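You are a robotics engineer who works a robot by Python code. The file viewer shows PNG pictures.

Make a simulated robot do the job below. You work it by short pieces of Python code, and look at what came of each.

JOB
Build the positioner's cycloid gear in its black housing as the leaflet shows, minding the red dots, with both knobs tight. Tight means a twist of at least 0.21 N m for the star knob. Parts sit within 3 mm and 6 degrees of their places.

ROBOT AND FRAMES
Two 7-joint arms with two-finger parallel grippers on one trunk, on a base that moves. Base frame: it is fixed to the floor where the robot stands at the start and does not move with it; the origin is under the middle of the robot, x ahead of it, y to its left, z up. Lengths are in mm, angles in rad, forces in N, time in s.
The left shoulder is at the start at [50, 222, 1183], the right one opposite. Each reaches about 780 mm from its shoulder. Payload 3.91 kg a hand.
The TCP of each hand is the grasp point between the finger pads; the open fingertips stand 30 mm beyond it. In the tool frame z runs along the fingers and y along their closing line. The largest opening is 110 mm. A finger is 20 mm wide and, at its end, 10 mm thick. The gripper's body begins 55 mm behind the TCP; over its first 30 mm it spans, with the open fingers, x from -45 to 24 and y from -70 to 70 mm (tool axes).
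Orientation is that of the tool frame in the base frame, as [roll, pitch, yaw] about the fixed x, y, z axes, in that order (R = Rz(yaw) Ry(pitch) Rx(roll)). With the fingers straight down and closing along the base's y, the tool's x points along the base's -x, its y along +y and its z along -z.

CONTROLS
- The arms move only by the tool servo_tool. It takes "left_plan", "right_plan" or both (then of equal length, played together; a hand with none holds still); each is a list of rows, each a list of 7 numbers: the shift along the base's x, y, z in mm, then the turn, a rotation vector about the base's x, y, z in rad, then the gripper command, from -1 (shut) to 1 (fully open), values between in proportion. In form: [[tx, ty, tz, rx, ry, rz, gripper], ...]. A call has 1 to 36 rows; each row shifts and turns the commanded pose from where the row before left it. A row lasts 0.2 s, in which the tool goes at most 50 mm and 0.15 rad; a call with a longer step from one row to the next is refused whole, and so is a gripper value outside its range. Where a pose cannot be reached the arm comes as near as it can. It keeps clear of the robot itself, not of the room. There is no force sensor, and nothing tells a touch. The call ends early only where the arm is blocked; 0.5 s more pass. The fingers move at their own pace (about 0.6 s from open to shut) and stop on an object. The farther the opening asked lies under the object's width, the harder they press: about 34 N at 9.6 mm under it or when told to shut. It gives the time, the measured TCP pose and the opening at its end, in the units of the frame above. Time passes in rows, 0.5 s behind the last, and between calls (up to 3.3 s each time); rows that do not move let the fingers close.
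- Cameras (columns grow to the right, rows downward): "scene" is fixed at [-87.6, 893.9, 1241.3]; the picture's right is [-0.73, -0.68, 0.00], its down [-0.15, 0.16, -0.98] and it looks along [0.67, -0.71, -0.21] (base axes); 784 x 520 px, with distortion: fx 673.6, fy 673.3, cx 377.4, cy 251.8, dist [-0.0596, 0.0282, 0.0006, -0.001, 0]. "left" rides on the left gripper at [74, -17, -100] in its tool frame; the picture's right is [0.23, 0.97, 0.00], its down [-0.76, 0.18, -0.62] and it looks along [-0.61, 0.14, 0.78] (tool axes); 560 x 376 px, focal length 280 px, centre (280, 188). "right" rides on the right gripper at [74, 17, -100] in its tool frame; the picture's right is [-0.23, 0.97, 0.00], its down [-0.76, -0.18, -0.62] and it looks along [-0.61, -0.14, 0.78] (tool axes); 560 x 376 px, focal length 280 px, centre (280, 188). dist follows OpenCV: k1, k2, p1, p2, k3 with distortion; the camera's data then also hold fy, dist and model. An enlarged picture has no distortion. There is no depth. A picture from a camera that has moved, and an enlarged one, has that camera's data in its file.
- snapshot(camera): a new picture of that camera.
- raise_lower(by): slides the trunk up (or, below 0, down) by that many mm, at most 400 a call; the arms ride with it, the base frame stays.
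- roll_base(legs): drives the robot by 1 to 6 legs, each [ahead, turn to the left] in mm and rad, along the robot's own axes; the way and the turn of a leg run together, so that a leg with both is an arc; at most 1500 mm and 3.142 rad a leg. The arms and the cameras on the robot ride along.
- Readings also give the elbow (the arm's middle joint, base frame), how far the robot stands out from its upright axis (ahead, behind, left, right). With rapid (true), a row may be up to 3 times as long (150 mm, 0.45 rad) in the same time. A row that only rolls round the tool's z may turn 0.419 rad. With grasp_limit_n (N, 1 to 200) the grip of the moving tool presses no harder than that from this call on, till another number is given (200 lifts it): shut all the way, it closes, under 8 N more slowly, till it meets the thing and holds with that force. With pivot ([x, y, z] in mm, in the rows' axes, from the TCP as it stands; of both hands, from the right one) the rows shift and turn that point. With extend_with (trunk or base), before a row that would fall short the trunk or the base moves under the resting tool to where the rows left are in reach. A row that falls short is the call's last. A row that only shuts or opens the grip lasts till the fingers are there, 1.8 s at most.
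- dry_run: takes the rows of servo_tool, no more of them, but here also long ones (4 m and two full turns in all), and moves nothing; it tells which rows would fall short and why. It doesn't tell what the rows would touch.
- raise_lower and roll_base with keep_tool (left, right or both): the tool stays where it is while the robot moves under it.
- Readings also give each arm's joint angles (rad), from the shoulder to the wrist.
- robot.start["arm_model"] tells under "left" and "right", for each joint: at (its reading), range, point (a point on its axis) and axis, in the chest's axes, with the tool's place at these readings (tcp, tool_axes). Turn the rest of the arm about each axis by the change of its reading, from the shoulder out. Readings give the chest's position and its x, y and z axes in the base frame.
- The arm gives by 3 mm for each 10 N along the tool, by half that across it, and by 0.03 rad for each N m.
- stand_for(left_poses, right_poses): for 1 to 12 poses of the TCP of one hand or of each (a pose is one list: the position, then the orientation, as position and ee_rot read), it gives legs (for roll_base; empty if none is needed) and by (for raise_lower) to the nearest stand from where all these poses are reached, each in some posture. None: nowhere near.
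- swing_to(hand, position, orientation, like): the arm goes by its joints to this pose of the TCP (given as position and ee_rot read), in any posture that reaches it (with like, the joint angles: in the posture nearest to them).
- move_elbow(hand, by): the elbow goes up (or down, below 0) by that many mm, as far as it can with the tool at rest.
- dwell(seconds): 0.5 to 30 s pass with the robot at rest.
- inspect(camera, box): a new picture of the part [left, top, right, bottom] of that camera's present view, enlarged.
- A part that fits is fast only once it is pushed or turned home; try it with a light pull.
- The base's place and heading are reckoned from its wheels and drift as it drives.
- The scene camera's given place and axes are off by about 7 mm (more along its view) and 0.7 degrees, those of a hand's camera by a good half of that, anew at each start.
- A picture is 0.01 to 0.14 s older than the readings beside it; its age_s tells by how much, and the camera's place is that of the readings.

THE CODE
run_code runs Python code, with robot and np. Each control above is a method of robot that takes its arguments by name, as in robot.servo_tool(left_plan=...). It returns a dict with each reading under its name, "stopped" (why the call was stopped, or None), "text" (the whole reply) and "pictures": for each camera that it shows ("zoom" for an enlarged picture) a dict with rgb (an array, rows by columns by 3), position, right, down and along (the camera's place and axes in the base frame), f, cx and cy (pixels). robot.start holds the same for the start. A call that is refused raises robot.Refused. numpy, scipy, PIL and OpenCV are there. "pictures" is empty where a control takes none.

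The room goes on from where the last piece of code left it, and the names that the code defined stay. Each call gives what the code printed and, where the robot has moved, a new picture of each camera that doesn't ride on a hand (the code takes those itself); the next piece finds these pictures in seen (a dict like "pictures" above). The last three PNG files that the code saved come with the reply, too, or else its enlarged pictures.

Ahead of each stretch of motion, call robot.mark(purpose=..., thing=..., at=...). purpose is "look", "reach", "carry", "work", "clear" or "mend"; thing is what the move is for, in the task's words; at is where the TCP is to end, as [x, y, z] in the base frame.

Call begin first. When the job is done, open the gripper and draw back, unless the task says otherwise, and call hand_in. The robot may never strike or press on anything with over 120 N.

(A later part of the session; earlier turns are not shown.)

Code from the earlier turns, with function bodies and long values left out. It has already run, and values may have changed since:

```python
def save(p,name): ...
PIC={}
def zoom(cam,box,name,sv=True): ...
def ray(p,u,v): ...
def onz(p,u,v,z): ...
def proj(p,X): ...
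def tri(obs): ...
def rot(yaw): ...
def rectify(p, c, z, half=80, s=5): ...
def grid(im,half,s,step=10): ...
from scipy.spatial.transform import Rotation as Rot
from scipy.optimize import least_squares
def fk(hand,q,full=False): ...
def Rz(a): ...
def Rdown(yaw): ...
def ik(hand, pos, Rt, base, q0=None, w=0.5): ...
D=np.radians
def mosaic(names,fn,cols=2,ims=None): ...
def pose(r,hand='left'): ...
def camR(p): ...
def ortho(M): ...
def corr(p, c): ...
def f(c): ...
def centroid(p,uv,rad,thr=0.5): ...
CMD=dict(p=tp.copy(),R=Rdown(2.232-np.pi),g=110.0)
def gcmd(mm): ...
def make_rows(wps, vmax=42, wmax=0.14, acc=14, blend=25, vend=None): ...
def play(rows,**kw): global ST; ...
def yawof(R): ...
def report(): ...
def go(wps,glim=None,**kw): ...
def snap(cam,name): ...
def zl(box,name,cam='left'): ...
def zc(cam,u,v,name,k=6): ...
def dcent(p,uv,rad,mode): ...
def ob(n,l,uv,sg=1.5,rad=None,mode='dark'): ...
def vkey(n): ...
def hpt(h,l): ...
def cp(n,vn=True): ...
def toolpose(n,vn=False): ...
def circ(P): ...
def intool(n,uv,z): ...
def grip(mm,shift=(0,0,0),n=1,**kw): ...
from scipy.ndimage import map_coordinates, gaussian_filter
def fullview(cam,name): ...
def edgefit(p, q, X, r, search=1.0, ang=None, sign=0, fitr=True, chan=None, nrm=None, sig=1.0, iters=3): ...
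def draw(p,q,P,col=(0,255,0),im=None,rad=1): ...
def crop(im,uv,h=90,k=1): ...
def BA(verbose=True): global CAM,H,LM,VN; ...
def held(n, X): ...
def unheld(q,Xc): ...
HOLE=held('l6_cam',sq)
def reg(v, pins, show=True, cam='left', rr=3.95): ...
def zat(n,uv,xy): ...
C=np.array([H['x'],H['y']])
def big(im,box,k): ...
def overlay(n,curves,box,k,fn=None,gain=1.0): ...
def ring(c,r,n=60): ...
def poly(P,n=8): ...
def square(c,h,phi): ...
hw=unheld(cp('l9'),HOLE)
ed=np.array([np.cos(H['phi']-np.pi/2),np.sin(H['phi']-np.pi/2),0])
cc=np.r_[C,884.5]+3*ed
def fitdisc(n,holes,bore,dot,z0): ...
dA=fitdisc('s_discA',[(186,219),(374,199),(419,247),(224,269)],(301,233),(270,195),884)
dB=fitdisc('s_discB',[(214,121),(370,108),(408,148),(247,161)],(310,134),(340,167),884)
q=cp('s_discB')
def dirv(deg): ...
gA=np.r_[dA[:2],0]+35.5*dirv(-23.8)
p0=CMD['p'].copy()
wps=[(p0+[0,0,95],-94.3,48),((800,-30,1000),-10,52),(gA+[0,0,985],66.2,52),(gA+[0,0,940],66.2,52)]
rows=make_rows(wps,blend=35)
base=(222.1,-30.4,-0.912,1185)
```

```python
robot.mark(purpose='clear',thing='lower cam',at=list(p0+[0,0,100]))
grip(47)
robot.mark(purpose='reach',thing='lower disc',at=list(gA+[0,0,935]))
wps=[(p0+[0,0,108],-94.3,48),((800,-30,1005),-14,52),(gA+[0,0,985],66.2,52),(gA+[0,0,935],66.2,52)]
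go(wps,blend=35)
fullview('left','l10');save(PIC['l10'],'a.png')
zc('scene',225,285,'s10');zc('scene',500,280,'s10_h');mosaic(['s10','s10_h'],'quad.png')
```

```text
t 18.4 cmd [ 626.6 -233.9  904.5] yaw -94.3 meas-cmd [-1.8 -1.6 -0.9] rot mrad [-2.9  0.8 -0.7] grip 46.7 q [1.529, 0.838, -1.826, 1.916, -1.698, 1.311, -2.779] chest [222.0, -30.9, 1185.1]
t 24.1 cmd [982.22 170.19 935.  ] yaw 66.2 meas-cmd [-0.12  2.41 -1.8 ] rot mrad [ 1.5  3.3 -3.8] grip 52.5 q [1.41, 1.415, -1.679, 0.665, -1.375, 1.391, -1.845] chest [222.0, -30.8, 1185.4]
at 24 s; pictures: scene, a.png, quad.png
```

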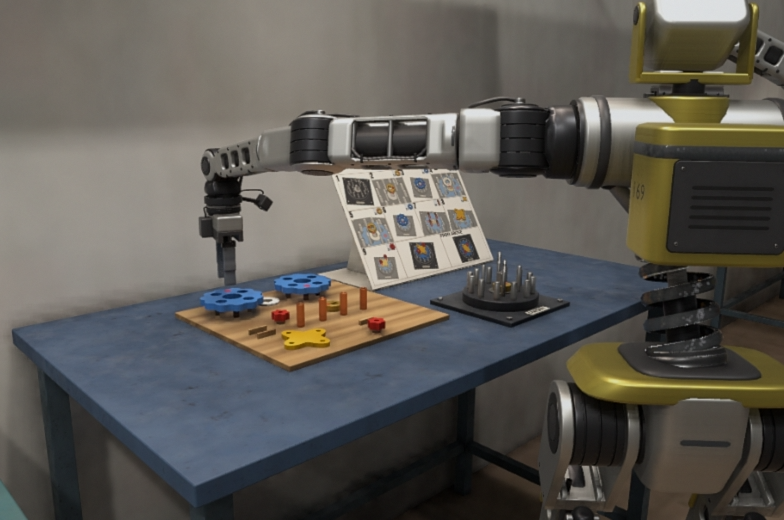

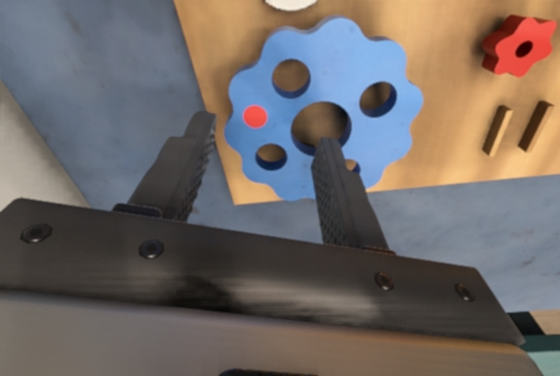

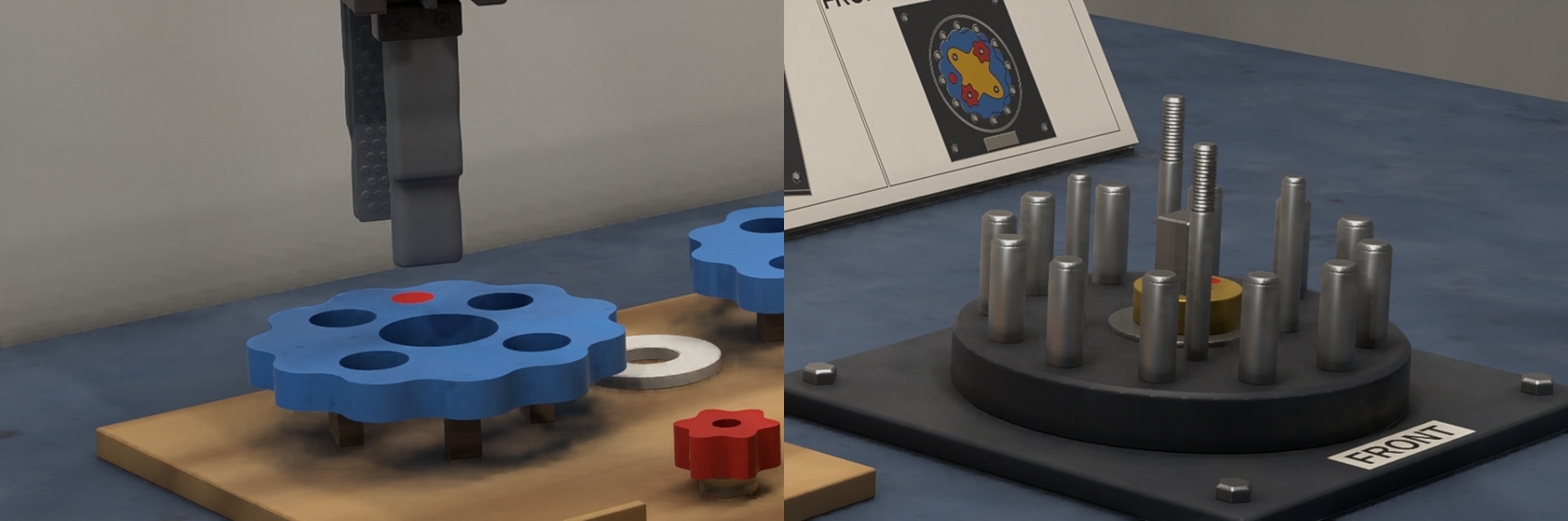

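```python
def disc_model(rp=6.3,R=62.06,e=3.0,n=330,rb=18.35,rh=10.4):
    t=np.linspace(0,2*np.pi,n,endpoint=False)
    x=R*np.cos(t)-e*np.cos(12*t);y=R*np.sin(t)-e*np.sin(12*t)
    dx=-R*np.sin(t)+12*e*np.sin(12*t);dy=R*np.cos(t)-12*e*np.cos(12*t);l=np.hypot(dx,dy);N=np.c_[dy/l,-dx/l,0*t]
    P=np.c_[x,y,0*t]-rp*N;Ps=[P];Ns=[N];G=[np.zeros(n,int)]
    def addc(c,r,m,g):
        a=np.linspace(0,2*np.pi,m,endpoint=False);d=np.c_[np.cos(a),np.sin(a),0*a];Ps.append(np.array(c)+r*d);Ns.append(-d);G.append(np.full(m,g))
    addc([0,0,0],rb,90,1)
    for k in range(4): addc(H['r']*dirv(45+90*k),rh,50,2)
    return np.concatenate(Ps),np.concatenate(Ns),np.concatenate(G)
def fitmodel(model,names,c,R,search=(2,1,0.6,0.4),free=(1,1,1,1,1,1),grow=True,vis=None,sig=1.0,prior=None,cams=None):
    P,N,G=model;c=np.array(c,float);ng=G.max()+1;off=np.zeros(ng)
    ims={n:gaussian_filter(np.asarray(PIC[n]['rgb']).astype(float),(sig,sig,0)) for n in names};Q={n:cp(n) for n in names}
    for sr in search:
        dat=[]
        for n in names:
            a=ims[n];q=Q[n];W=(P+off[G][:,None]*N)@R.T+c;Nw=N@R.T;ts=np.linspace(-sr,sr,31)
            uv=proj(q,W[:,None,:]+Nw[:,None,:]*ts[None,:,None])
            ok=(uv[...,0].min(1)>1)&(uv[...,0].max(1)<a.shape[1]-1)&(uv[...,1].min(1)>1)&(uv[...,1].max(1)<a.shape[0]-1)
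            v=np.stack([map_coordinates(a[...,k],[uv[...,1]-.5,uv[...,0]-.5],order=1,mode='nearest') for k in range(3)],-1)
            d=np.linalg.norm(np.gradient(v,axis=1),axis=2)/(ts[1]-ts[0])
            k=d[:,1:-1].argmax(1)+1;i=np.arange(len(k));y0,y1,y2=d[i,k-1],d[i,k],d[i,k+1]
            t=ts[k]+np.clip(0.5*(y0-y2)/(y0-2*y1+y2-1e-9),-1,1)*(ts[1]-ts[0])
            ok&=(y1>25)&(k>1)&(k<29)
            if vis is not None: ok&=vis(n,W,v)
            m=proj(q,W+Nw*t[:,None]);T=np.cross(Nw,R[:,2]);tn=proj(q,W+0.1*T)-proj(q,W);tn/=np.linalg.norm(tn,axis=1)[:,None]
            dat.append((n,ok,m,np.c_[-tn[:,1],tn[:,0]]))
        fr=np.array(free,float)
        def f(x):
            Rn=Rot.from_rotvec(x[3:6]*fr[3:]).as_matrix()@R;W=(P+(off+x[6:]*grow)[G][:,None]*N)@Rn.T+c+x[:3]*fr[:3]
            o=[((proj(Q[n],W[ok])-m[ok])*nn[ok]).sum(1) for n,ok,m,nn in dat]
            return np.r_[np.concatenate(o),x[:3]*0.01,x[3:6]*0.1,x[6:]*0.3]
        s=least_squares(f,np.zeros(6+ng),loss='cauchy',f_scale=0.8)
        c=c+s.x[:3]*fr[:3];R=Rot.from_rotvec(s.x[3:6]*fr[3:]).as_matrix()@R;off=off+s.x[6:]*grow
    print('fit c',c.round(2),'yaw',round(np.degrees(np.arctan2(R[1,0],R[0,0])),2),'normal mrad',(R[:2,2]*1000).round(1),'grow',off.round(2),'med px',np.median(np.abs(s.fun)).round(2),'n',[int(d[1].sum()) for d in dat])
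    return c,R
DM=disc_model()
zl([215,5,435,205],'l10_d');VN['l10']=np.zeros(6)
def blue(n,W,v): s=v[:,2];return (s[:,2]>s[:,0]*1.3)&(s[:,2]>70)
c,R=fitmodel(DM,['l10_d'],dA,Rz(D(-23.8)),search=(3,2,1,0.6),vis=blue)
overlay('l10_d',[DM[0]@R.T+c],(0,0,560,376),1.8,'a.png')
c2,R2=fitmodel(DM,['s_discA'],dA,Rz(D(-23.8)),search=(3,2,1.5),vis=blue,free=(1,1,0,0,0,1))
a,b=toolpose('l10_d');print('tool',a,yawof(b),'disc in tool',b.T@(c-a))
```

```text
fit c [952.29 182.4  881.79] yaw -23.82 normal mrad [ 2.  -0.6] grow [-0.16  0.07  0.03] med px 0.18 n [515]
fit c [949.72 184.52 882.5 ] yaw -23.83 normal mrad [0. 0.] grow [-0.22 -0.01 -0.03] med px 0.17 n [619]
tool [982.77988564 171.69783524 933.4792101 ] 66.08707040034757 disc in tool [ 2.59788905 32.04674954 51.79449708]
at 24 s; pictures: a.png
```

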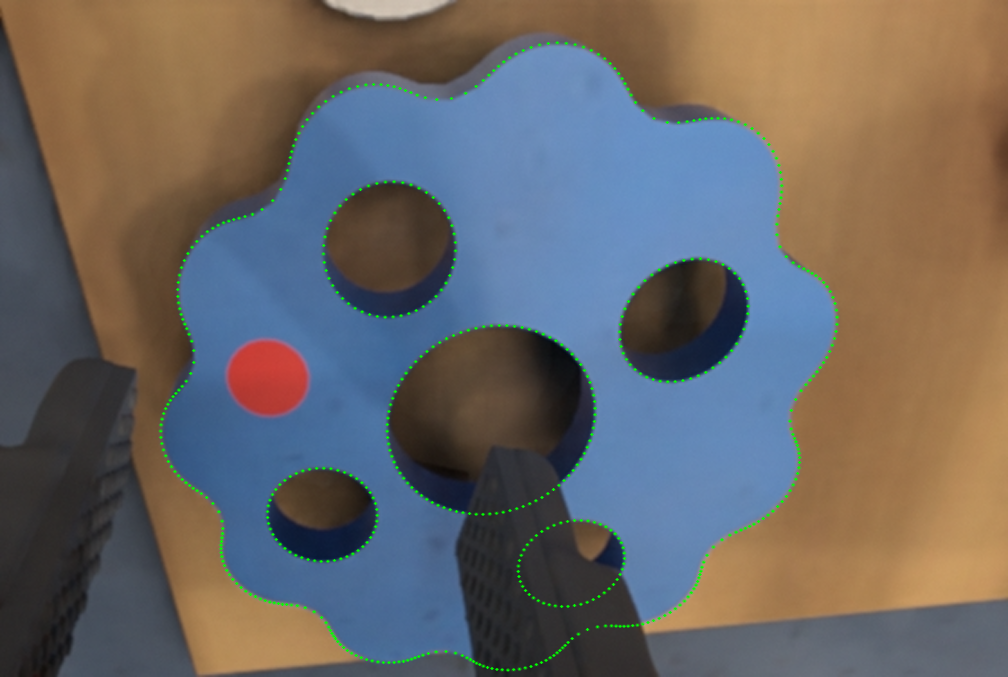

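```python
DM=disc_model(rp=6.48)
P=DM[0][DM[2]==0];m=(P[:,0]>40);o=np.argsort(P[m,1]);fl=np.interp(10,P[m,1][o],P[m,0][o]);inn=np.sqrt(18.35**2-100);print('flank',fl,'inner',inn,'width',fl-inn,'mid',(fl+inn)/2)
want=c+(fl+inn)/2*dirv(-23.82)+[0,0,24]
tgt=CMD['p']+want-a;print(want-a)
robot.mark(purpose='reach',thing='lower disc',at=list(tgt))
go([(tgt+[0,0,12],66.3,50),(tgt,66.3,50)],vmax=12,acc=8,vend=4,blend=8)
zl([205,15,455,235],'l11_d');VN['l11']=np.zeros(6)
c,R=fitmodel(DM,['l11_d'],c,R,search=(3,2,1,0.6),vis=blue)
a,b=toolpose('l11_d');print('tool',a,yawof(b),'disc in tool',b.T@(c-a))
zc('scene',230,290,'s11');mosaic(['l11_d','s11'],'quad.png')
```

```text
flank 56.38251282610839 inner 15.385788897550883 width 40.99672392855751 mid 35.88415086182964
[  2.33612079  -3.79491893 -27.69385315]
t 25.3 cmd [984.55 166.4  907.31] yaw 66.3 meas-cmd [ 0.25  0.3  -0.41] rot mrad [-0.2 -0.4  4.4] grip 50.0 q [1.316, 1.361, -1.689, 0.6, -1.293, 1.325, -1.862] chest [222.0, -30.8, 1185.4]
fit c [951.65 182.79 881.14] yaw -23.83 normal mrad [1. 0.] grow [0.   0.08 0.03] med px 0.21 n [499]
tool [984.46045345 166.05027556 906.04606903] 66.5743151570878 disc in tool [-2.31146184 36.71041509 24.97287186]
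at 25 s; pictures: scene, quad.png
```

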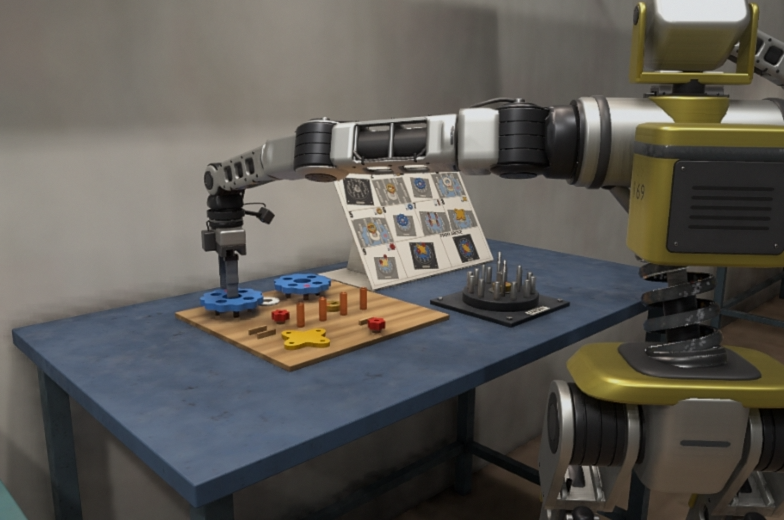

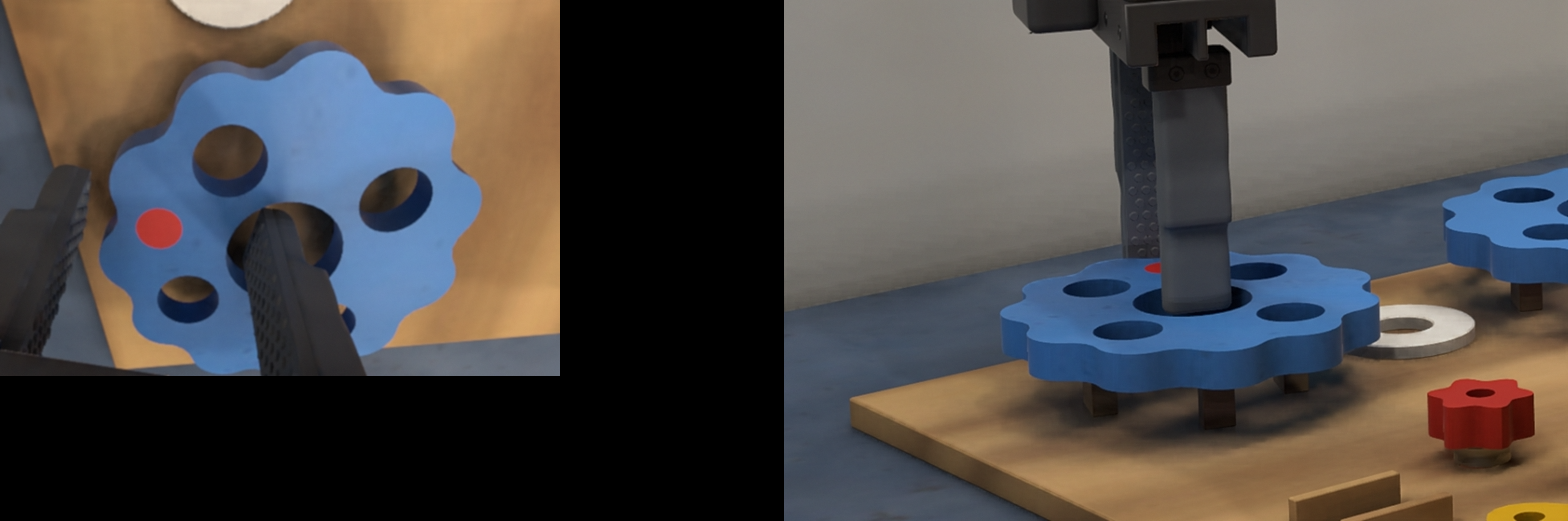

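```python
grip(0,shift=b@np.array([-2.0,0.7,1.3]),grasp_limit_n=30)
zl([205,15,455,235],'l12_d');VN['l12']=np.zeros(6)
c,R=fitmodel(DM,['l12_d'],c,R,search=(3,2,1,0.6),vis=blue)
a,b=toolpose('l12_d');print('tool',a,yawof(b),'disc in tool',b.T@(c-a))
zc('scene',230,290,'s12');mosaic(['l12_d','s12'],'quad.png')
```

```text
t 26.5 cmd [984.7  168.51 906.01] yaw 66.3 meas-cmd [-1.3   1.29 -0.81] rot mrad [ 3.8  1.2 -0.6] grip 40.4 q [1.311, 1.361, -1.688, 0.593, -1.29, 1.323, -1.874] chest [221.8, -30.8, 1185.5]
fit c [952.07 182.77 882.29] yaw -23.4 normal mrad [ 3.5 -1.3] grow [0.01 0.1  0.03] med px 0.2 n [511]
tool [985.09436153 168.37091391 906.26867742] 66.28692809583067 disc in tool [ 0.1302778  35.92906715 24.12141504]
at 26 s; pictures: scene, quad.png
```

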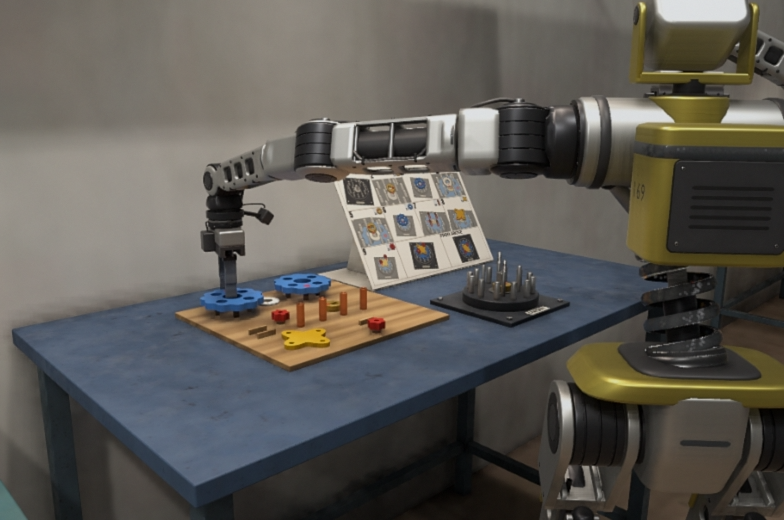

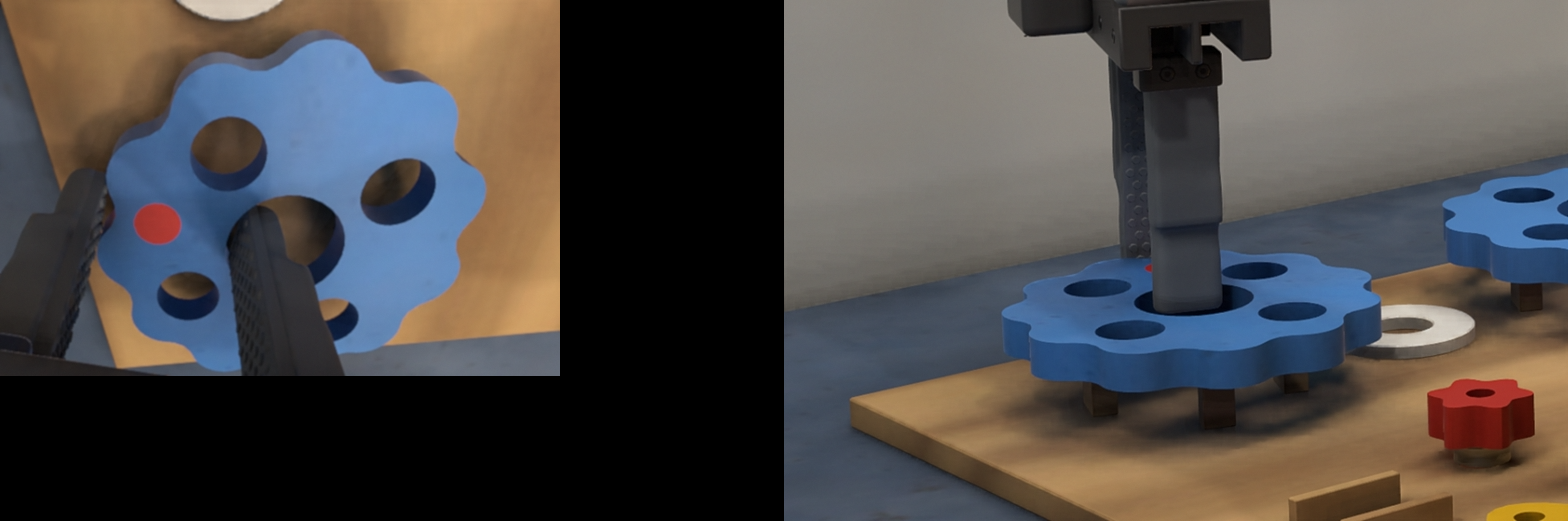

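```python
def hold_pose(n,c,R):
    q=cp(n);Rc=camR(q);return Rc.T@(c-q['position']),Rc.T@R
def world_pose(n,hp):
    q=cp(n);Rc=camR(q);return q['position']+Rc@hp[0],Rc@hp[1]
HP=hold_pose('l12_d',c,R)
cD=np.r_[C,0]+3*ed
robot.mark(purpose='carry',thing='lower disc',at=list(cD+35.9*ed+[0,0,990]))
go([(CMD['p']+[0,0,45],66.3)],vmax=20,acc=7,vend=10)
zl([205,15,455,235],'l13_d');VN['l13']=np.zeros(6)
c,R=fitmodel(DM,['l13_d'],*world_pose('l13_d',HP),search=(2,1,0.6),vis=blue)
a,b=toolpose('l13_d');print('disc in tool',b.T@(c-a),(b.T@R[:,2]*1000).round(1))
zc('left',300,30,'l13_w',4);mosaic(['l13_d','l13_w'],'quad.png')
```

```text
t 28.1 cmd [984.7  168.51 951.01] yaw 66.3 meas-cmd [-1.4  -0.01 -2.41] rot mrad [-0.8 -6.8  3.4] grip 40.4 q [1.45, 1.429, -1.642, 0.698, -1.435, 1.429, -1.812] chest [224.0, -29.9, 1184.8]
fit c [951.91 181.32 925.08] yaw -23.5 normal mrad [-5.9  0.1] grow [ 0.04  0.03 -0.01] med px 0.19 n [522]
disc in tool [ 0.08218646 35.94253515 24.21528735] [   -0.8     1.  -1000. ]
at 28 s; pictures: scene, quad.png
```

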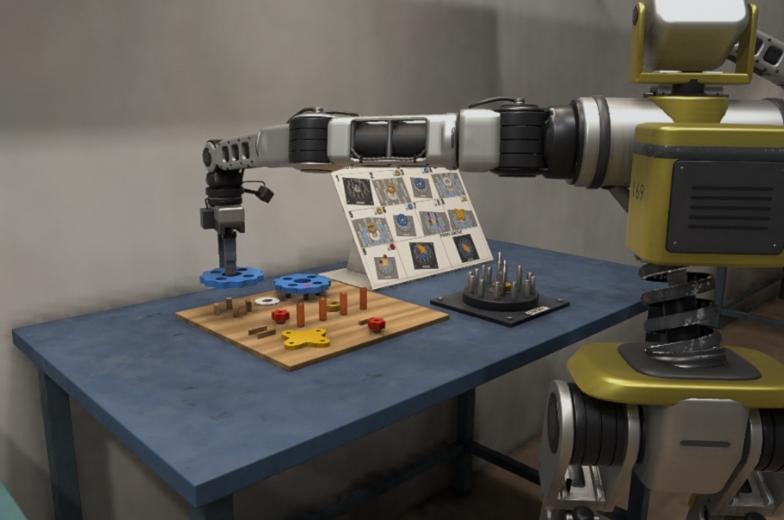

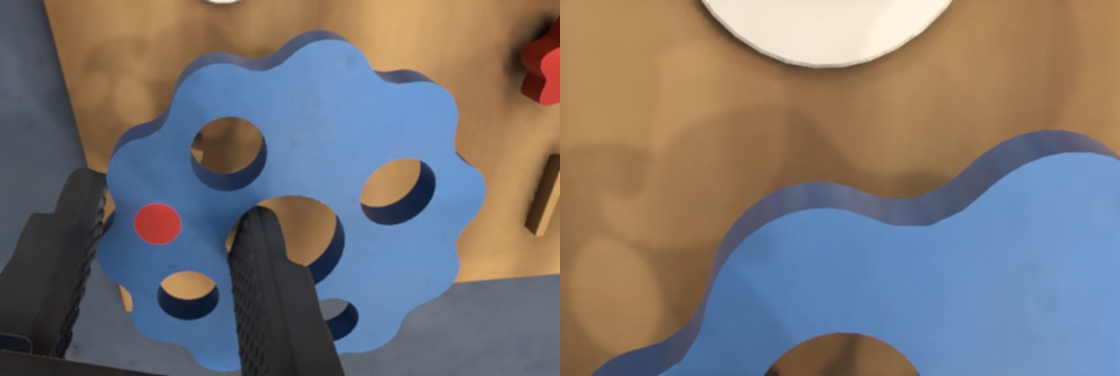

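```python
HP=hold_pose('l13_d',c,R)
print(yawof(b)-np.degrees(np.arctan2(R[1,0],R[0,0])))
tgt=cD+35.9*ed+[0,0,986]
go([(CMD['p']+[-30,-20,50],60),(tgt+[15,15,22],-1),(tgt,-4.8)],blend=40,vmax=38,acc=9,vend=8)
fullview('left','l14');save(PIC['l14'],'a.png')
zc('scene',500,268,'s14');save(PIC['s14'],'b.png')
```

```text
89.73312782069013
t 32.6 cmd [ 623.73 -267.51  986.  ] yaw -4.8 meas-cmd [-1.13 -0.39 -0.7 ] rot mrad [-1.2  5.1  4.2] grip 39.9 q [1.573, 0.766, -1.597, 1.847, -1.574, 1.543, -1.232] chest [222.8, -31.4, 1182.9]
at 33 s; pictures: scene, a.png, b.png
```

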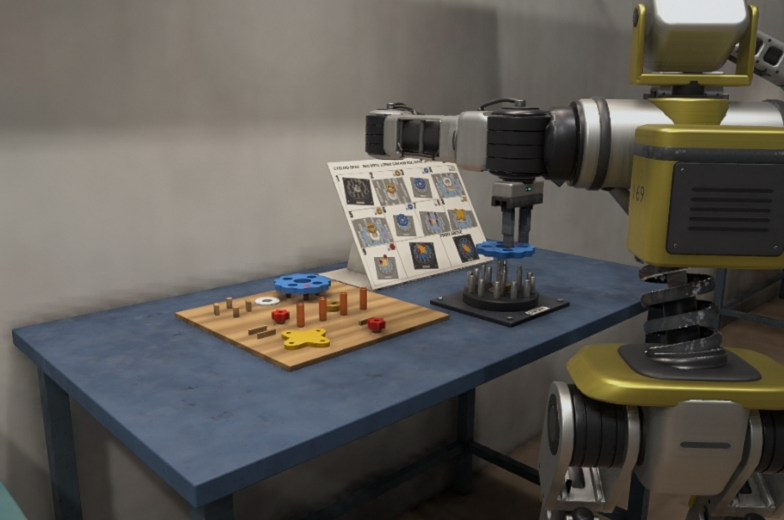

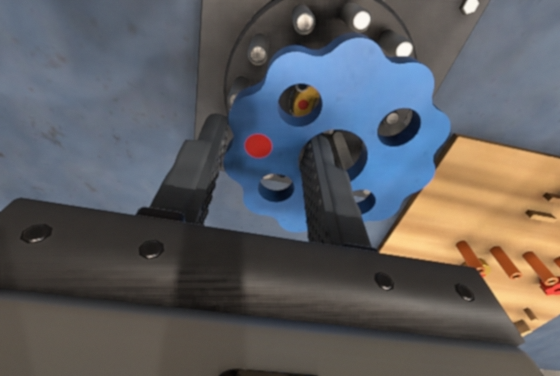

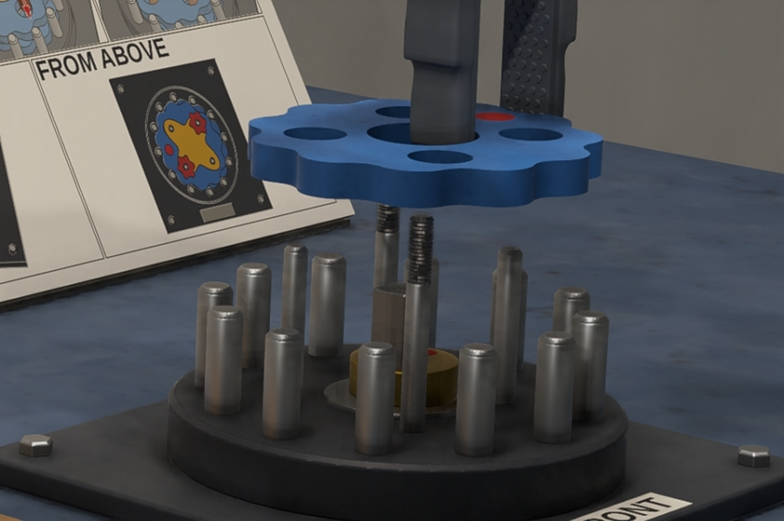

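```python
o14=reg('l14',[('ring',k) for k in (4,5,6,7)])
zl([205,15,455,235],'l14_d')
c,R=fitmodel(DM,['l14_d'],*world_pose('l14_d',HP),search=(2,1,0.6),vis=blue,grow=False)
a,b=toolpose('l14_d');print('disc in tool (unreg)',hold_pose('l14_d',c,R)[0]-HP[0])
c2,R2=fitmodel(DM,['s14'],c,R,search=(3,2,1.5),vis=blue,grow=False)
c3,R3=fitmodel(DM,['s14','l14_d'],c,R,search=(2,1.5),vis=blue,grow=False)
print('target',cD,np.degrees(H['phi'])-90)
```

```text
reg l14 [0.92 0.22 0.16] [ 0.2 -0.1  0.1] res px {'r4': [-10.2, -10.4], 'r5': [2.8, 1.8], 'r6': [3.9, 0.2], 'r7': [-2.7, -0.0]}
fit c [ 624.1  -233.67  962.06] yaw -94.43 normal mrad [6.  3.5] grow [0. 0. 0.] med px 0.21 n [441]
disc in tool (unreg) [-0.02938219  0.03344455 -0.14403231]
fit c [ 623.64 -232.93  961.68] yaw -94.43 normal mrad [7.  4.5] grow [0. 0. 0.] med px 0.2 n [353]
fit c [ 624.18 -233.55  961.68] yaw -94.44 normal mrad [3.6 4.8] grow [0. 0. 0.] med px 0.36 n [310, 460]
target [ 626.71242268 -231.73373826    0.        ] -94.76594415873039
at 33 s; pictures: pins.png
```

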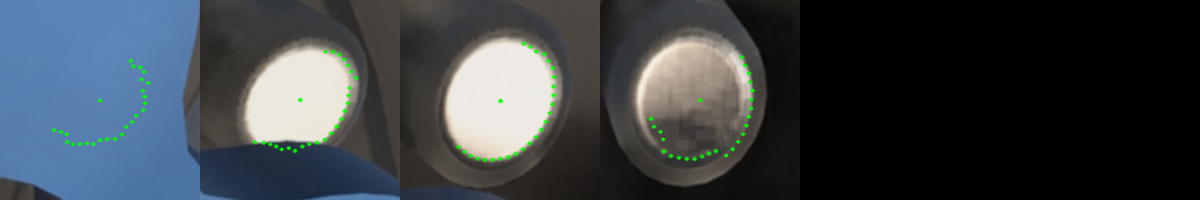

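```python
Rt=Rot.from_rotvec([0.004,-0.006,D(-0.3)]).as_matrix()@CMD['R']
# rotation about the TCP moves the disc centre a little; include it
dc=c-toolpose('l14_d')[0];sh=np.array([2.7,1.7,0])-((Rt@CMD['R'].T)@dc-dc)
p0=CMD['p'].copy();print(sh)
robot.mark(purpose='carry',thing='lower disc',at=list(p0+sh+[0,0,-50]))
go([(p0+sh+[0,0,-6],Rt),(p0+sh+[0,0,-42],Rt)],vmax=12,acc=5,vend=4,blend=4)
o15=reg('l15',[('ring',k) for k in (4,5,6,7,8)])
zl([205,15,455,235],'l15_d');zc('scene',500,275,'s15')
c,R=fitmodel(DM,['l15_d'],*world_pose('l15_d',HP),search=(2,1,0.6),vis=blue,grow=False)
c2,R2=fitmodel(DM,['s15'],c,R,search=(3,2,1.5),vis=blue,grow=False)
mosaic(['l15_d','s15'],'quad.png')
```

```text
[ 2.36320164  1.61909021 -0.1645792 ]
t 34.8 cmd [ 626.09 -265.89  943.84] yaw -5.1 meas-cmd [-2.69 -0.01  1.26] rot mrad [-1.  -1.3 -1.6] grip 39.9 q [1.499, 0.766, -1.639, 1.836, -1.658, 1.477, -1.243] chest [222.8, -31.4, 1182.9]
reg l15 [ 0.89 -0.24 -1.66] [ 0.  -0.2  0.4] res px {'r4': [-5.4, 4.3], 'r5': [0.9, -0.3], 'r6': [0.3, -1.4], 'r7': [-0.5, -0.4], 'r8': [0.9, 0.6]}
fit c [ 627.74 -230.71  921.07] yaw -94.98 normal mrad [-4.9  0.8] grow [0. 0. 0.] med px 0.22 n [443]
fit c [ 627.7  -231.17  920.91] yaw -94.88 normal mrad [-4.4  0. ] grow [0. 0. 0.] med px 0.19 n [357]
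at 35 s; pictures: scene, pins.png, quad.png
```

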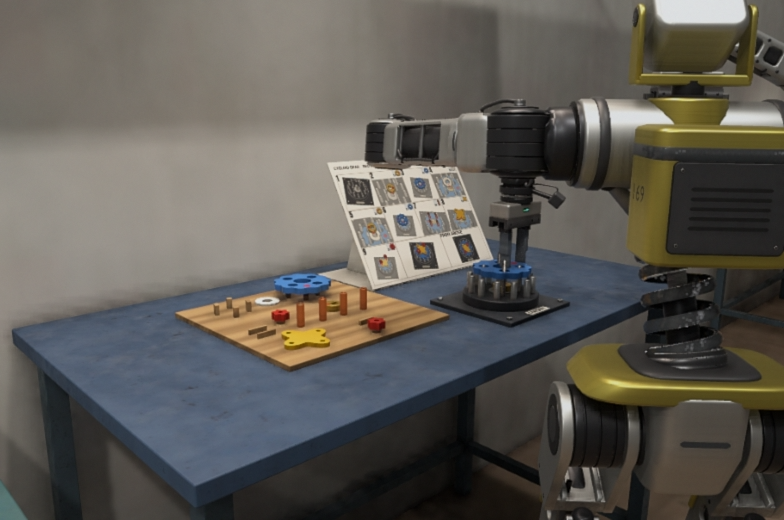

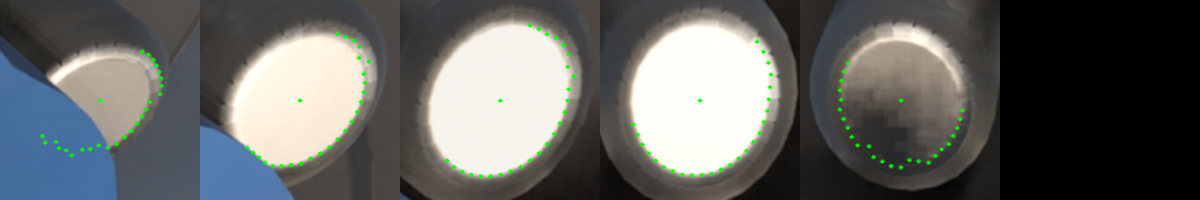

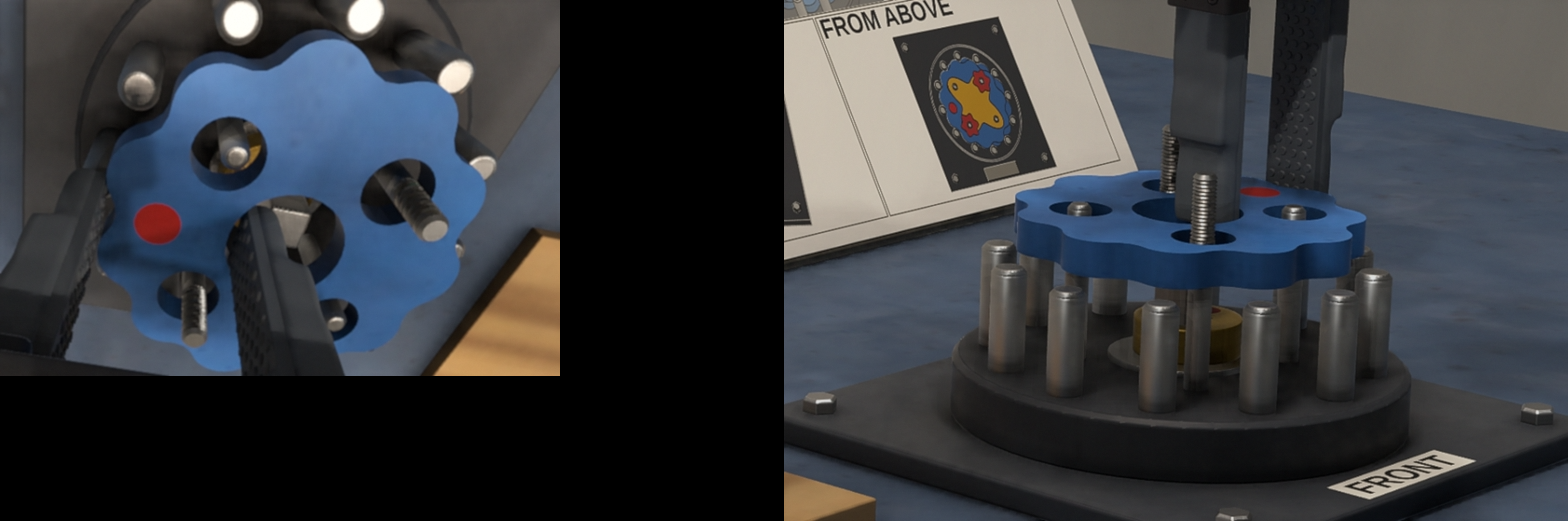

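```python
Rt=Rot.from_rotvec([0,0.002,D(0.1)]).as_matrix()@CMD['R']
p0=CMD['p'].copy()
go([(p0+[-0.9,-0.7,-2.5],Rt),(p0+[-0.9,-0.7,-8.8],Rt)],vmax=3,acc=3,vend=2,blend=1)
o16=reg('l16',[('ring',k) for k in (5,6,7,8)],show=False)
zl([205,15,455,235],'l16_d');zc('scene',500,275,'s16')
c,R=fitmodel(DM,['l16_d'],*world_pose('l16_d',HP),search=(2,1,0.6),vis=blue,grow=False)
print('slip',hold_pose('l16_d',c,R)[0]-HP[0])
c2,R2=fitmodel(DM,['s16'],c,R,search=(3,2,1.5),vis=blue,grow=False)
mosaic(['l16_d','s16'],'quad.png')
```

```text
t 36.0 cmd [ 625.19 -266.59  935.04] yaw -5.0 meas-cmd [-0.59  0.39  0.76] rot mrad [ 0.1 -2.4 -2.3] grip 39.9 q [1.484, 0.759, -1.646, 1.827, -1.672, 1.461, -1.243] chest [222.7, -31.4, 1182.9]
reg l16 [0.68 0.77 0.65] [-0.1 -0.   0.3] res px {'r5': [-0.1, 0.8], 'r6': [0.1, -0.3], 'r7': [-0.4, -0.2], 'r8': [0.4, -0.1]}
fit c [ 627.31 -231.44  912.56] yaw -94.87 normal mrad [-5.1 -0.1] grow [0. 0. 0.] med px 0.24 n [415]
slip [-0.03732607  0.03018387 -0.20401841]
fit c [ 627.44 -232.11  912.38] yaw -94.84 normal mrad [-4.5 -0.4] grow [0. 0. 0.] med px 0.18 n [353]
at 36 s; pictures: scene, quad.png
```

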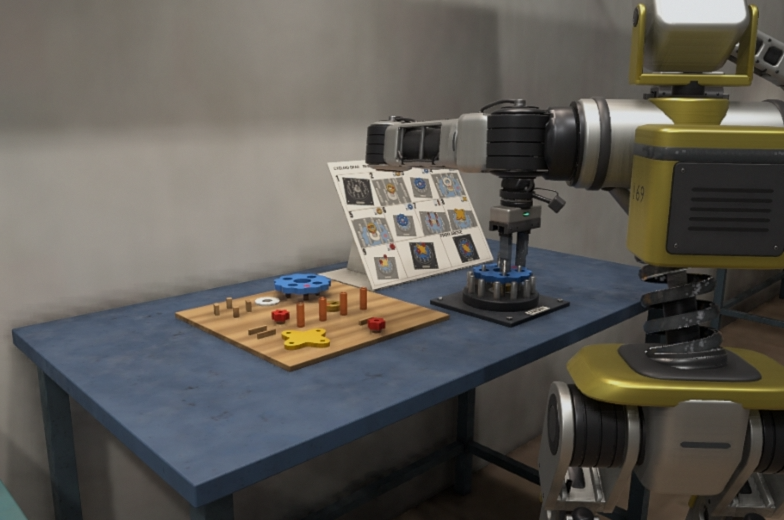

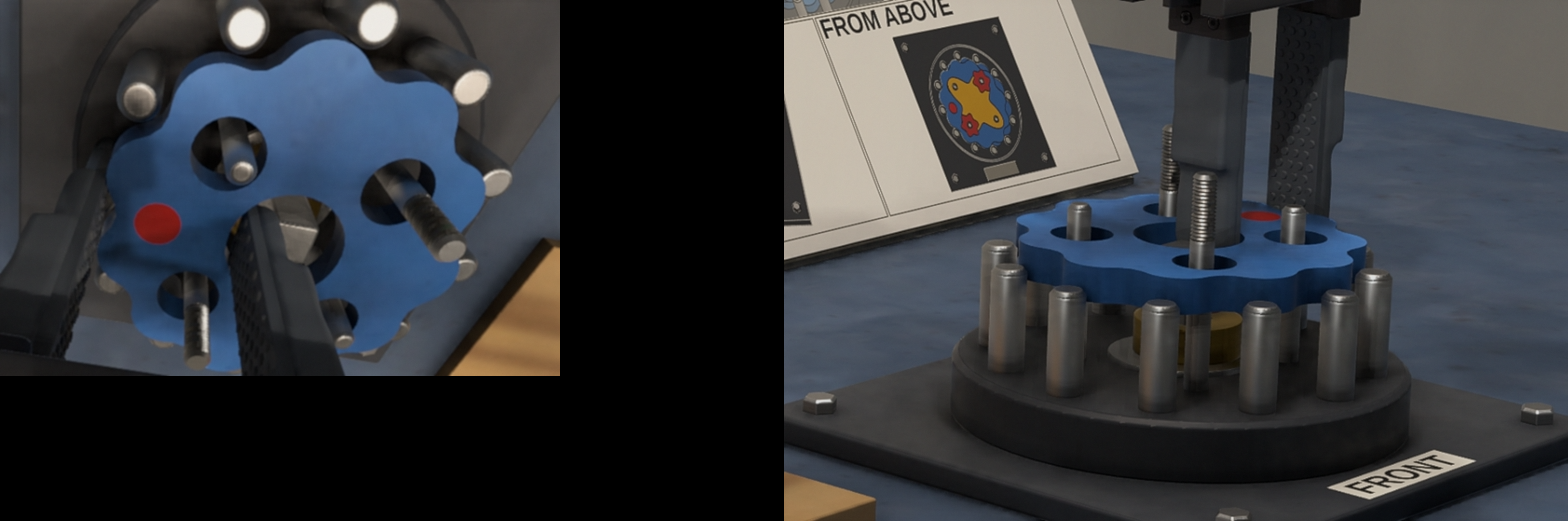

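```python
robot.mark(purpose='carry',thing='lower disc',at=list(CMD['p']+[-0.6,-0.2,-0.7]))
grip(43.6,shift=[-0.6,-0.2,-0.7])
fullview('left','l17');zl([205,15,455,235],'l17_d');zc('scene',500,280,'s17');mosaic(['l17_d','s17'],'quad.png')
```

```text
t 36.9 cmd [ 624.59 -266.79  934.34] yaw -5.0 meas-cmd [ 0.31 -1.31  1.26] rot mrad [-3.9 -2.   0.7] grip 43.8 q [1.48, 0.761, -1.646, 1.829, -1.677, 1.457, -1.241] chest [222.4, -31.6, 1182.9]
at 37 s; pictures: scene, quad.png
```

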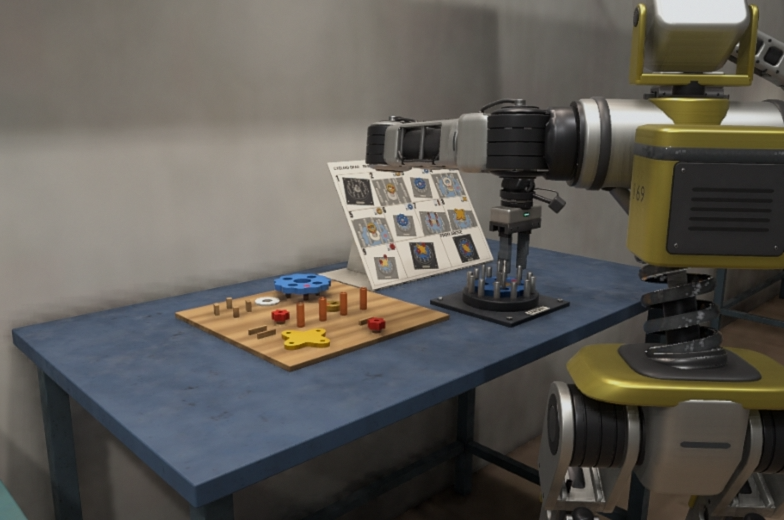

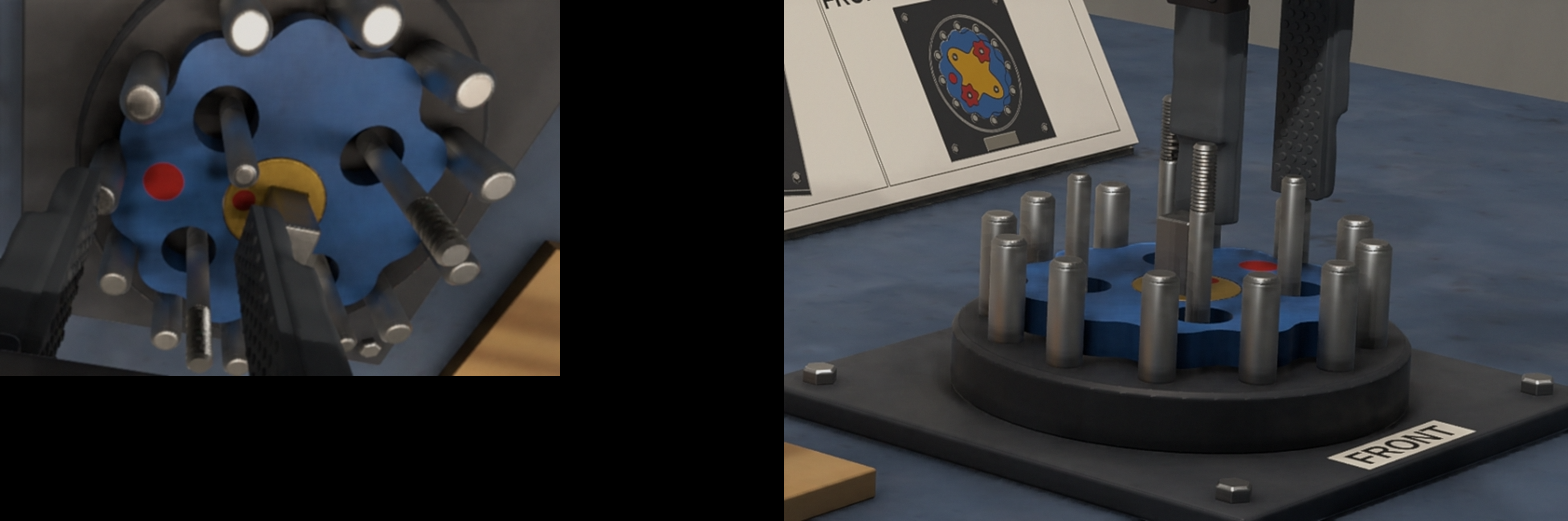

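```python
c2,R2=fitmodel(DM,['s17'],np.r_[cD[:2],884.5],R,search=(2,1.5),vis=blue,grow=False)
zc('scene',275,300,'s17_w');p=PIC['s17_w'];q=cp('s17_w');save(p,'a.png')
```

```text
fit c [ 623.41 -226.66  886.18] yaw -95.81 normal mrad [2.2 1.7] grow [0. 0. 0.] med px 0.31 n [171]
at 37 s; pictures: a.png
```

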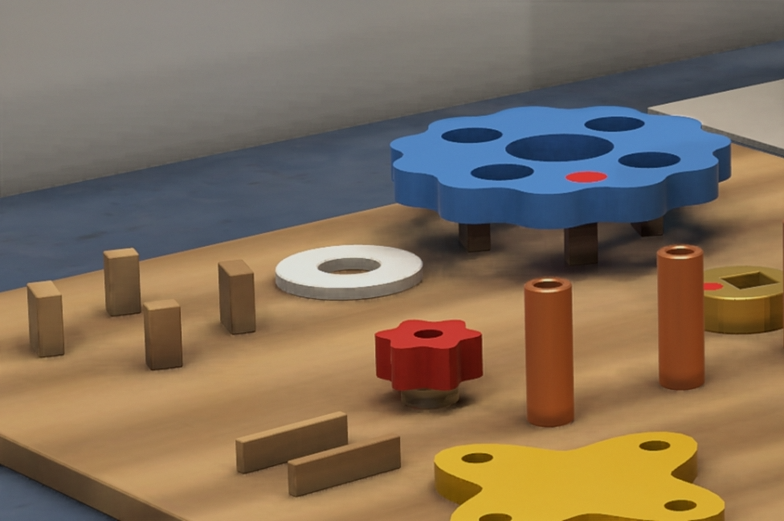

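```python
o17=reg('l17',[('ring',k) for k in (4,5,6,7,10,11)],show=False)
c,R=fitmodel(DM,['l17_d'],np.r_[cD[:2],884.5],Rz(D(-94.8)),search=(2,1,0.6),vis=blue,grow=False)
for z in (854,):
    X0=onz(q,349,266,z)
    print(edgefit(p,q,X0,23,2.5,sign=-1,ang=D(np.linspace(-150,30,60)))[:3]); print(edgefit(p,q,X0,9.8,1.5,sign=1)[:3])
    W=edgefit(p,q,X0,9.8,1.5,sign=1)[0]
overlay('s17_w',[ring(W,23.3),ring(W-[0,0,4],23.3),ring(W,10)],(260,225,440,315),5,'a.png')
for uv in [(236,264),(162,304),(121,252),(44,285)]: print('post',onz(q,*uv,870.5).round(1))
print('W',W,'to discB',np.linalg.norm(W[:2]-dB[:2]))
pb=DM[0][DM[2]==0]@Rz(D(151.2)).T+dB;print('gap to disc B edge',np.linalg.norm(pb[:,:2]-W[:2],axis=1).min())
```

```text
reg l17 [ 0.77 -1.67  0.1 ] [0.6 0.  1. ] res px {'r4': [0.1, 0.1], 'r5': [0.3, 1.1], 'r6': [0.5, -0.2], 'r7': [-0.8, 0.1], 'r10': [-0.0, -0.5], 'r11': [-0.2, -1.1]}
fit c [ 626.92 -231.74  884.4 ] yaw -95.55 normal mrad [-3.8 -2.3] grow [0. 0. 0.] med px 0.22 n [282]
(array([956.5948852 ,  97.24077837, 854.        ]), np.float64(23.963766731472397), np.float64(0.1438315310673553))
(array([956.20262897,  97.6264164 , 854.        ]), np.float64(10.028634541342212), np.float64(0.28165929139090595))
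post [940.2 155.  870.5]
post [922.1 196.7 870.5]
post [977.6 172.  870.5]
post [965.  209.8 870.5]
W [956.20262897  97.6264164  854.        ] to discB 79.85638993641504
gap to disc B edge 22.36783129441453
at 37 s; pictures: a.png
```

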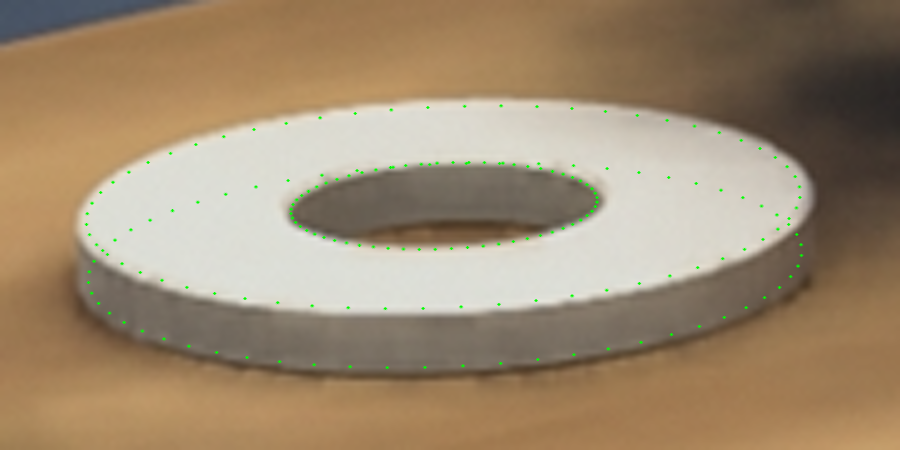

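```python
p0=CMD['p'].copy();gW=np.array([958.8,95.5,0])
robot.mark(purpose='reach',thing='washer',at=list(gW+[0,0,915]))
go([(p0+[0,0,75],-5,44),((790,-70,1005),35,55),(gW+[0,0,975],78,62),(gW+[0,0,915],78,62)],blend=32,vend=8)
fullview('left','l18');VN['l18']=np.zeros(6);zl([190,40,370,200],'l18_w');zc('scene',268,290,'s18');mosaic(['l18_w','s18'],'quad.png')
```

```text
t 41.1 cmd [958.8  95.5 915. ] yaw 78.0 meas-cmd [-0.5 -0.1  0.8] rot mrad [ 1.  -4.9  1.2] grip 61.6 q [1.323, 1.433, -1.59, 0.983, -1.452, 1.33, -1.333] chest [223.2, -30.9, 1187.1]
at 41 s; pictures: scene, quad.png
```

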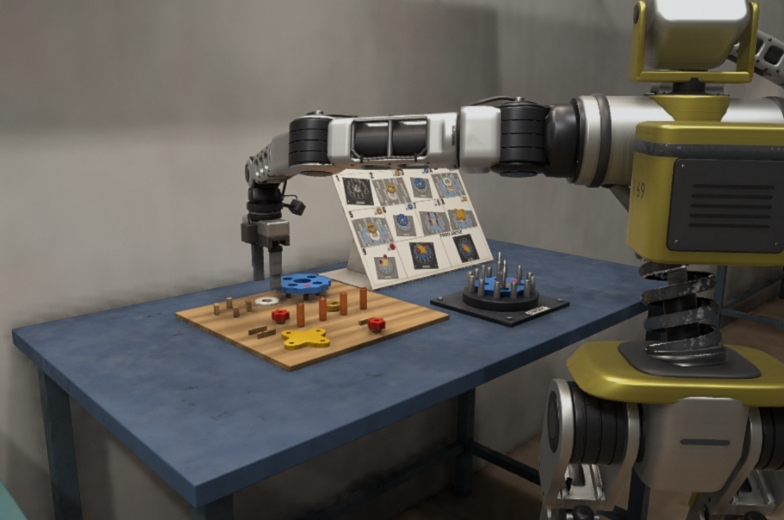

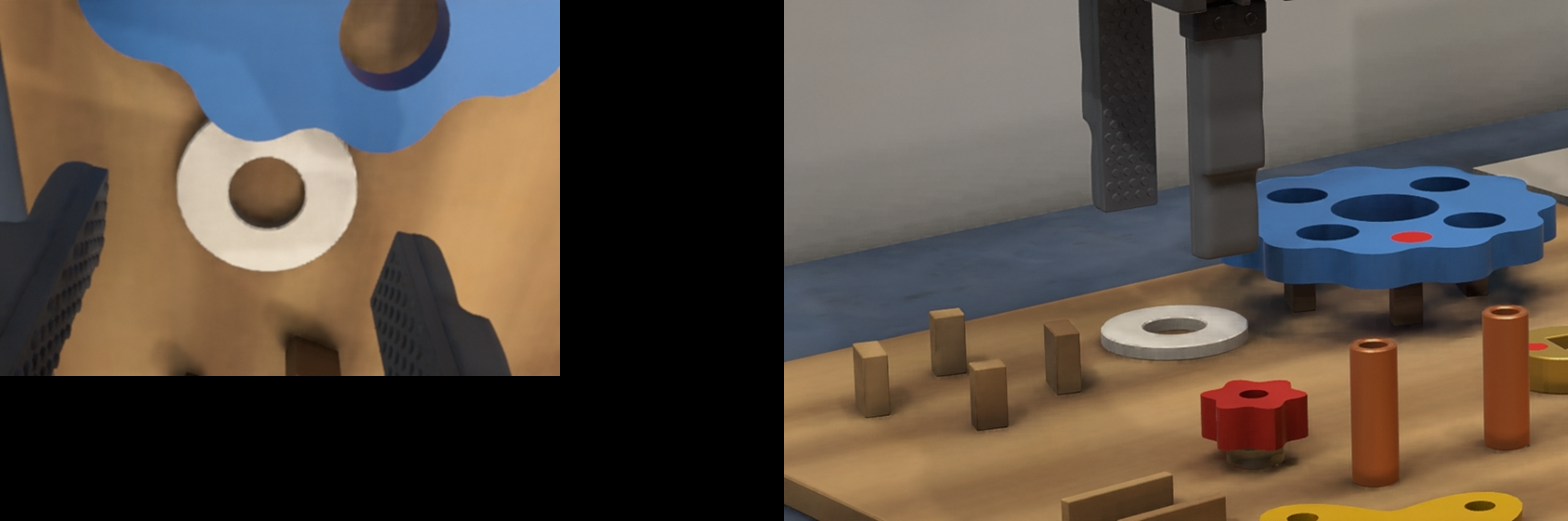

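```python
def circles(spec):
    Ps=[];Ns=[];G=[]
    for g,(c,r,sg,m) in enumerate(spec):
        a=np.linspace(0,2*np.pi,m,endpoint=False);d=np.c_[np.cos(a),np.sin(a),0*a];Ps.append(np.array(c)+r*d);Ns.append(sg*d);G.append(np.full(m,g))
    return np.concatenate(Ps),np.concatenate(Ns),np.concatenate(G)
zl([150,0,430,130],'l18_b')
cB,RB=fitmodel(DM,['l18_b'],dB+[2.3,-2,-0.5],Rz(D(151.2)),search=(3,2,1,0.6),vis=blue,grow=False)
WM=circles([((0,0,0),24,1,120),((0,0,0),10,-1,60)])
def white(n,W,v): s=v[:,2];return (s.min(1)>150)&(s[:,2]>0.8*s[:,0])
zc('left',276,121,'l18_w6',5)
cw,_=fitmodel(WM,['l18_w6'],[958.8,95.5,cB[2]-28.2],np.eye(3),search=(3,2,1),vis=white,free=(1,1,0,0,0,0))
a,b=toolpose('l18_w6');print('tool',a,'washer in tool',b.T@(cw-a))
pb=DM[0][DM[2]==0]@RB.T+cB;t=(pb-a)@b;print('disc edge min tool x',t[:,0].min(),'near fingers',t[(abs(t[:,1])>22)&(abs(t[:,1])<48),0].min())
overlay('l18_w6',[WM[0]+cw],(0,0,560,376),1.6,'a.png')
```

```text
fit c [940.88  19.02 881.35] yaw 151.21 normal mrad [0.1 9. ] grow [0. 0. 0.] med px 0.26 n [209]
fit c [954.99  99.61 853.15] yaw 0.0 normal mrad [0. 0.] grow [0.06 1.34] med px 0.17 n [91]
tool [958.58822706  95.53400171 915.10902013] washer in tool [-3.17642383  4.59871509 61.94609434]
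disc edge min tool x 20.511622294410977 near fingers 24.290942204165567
at 41 s; pictures: a.png
```

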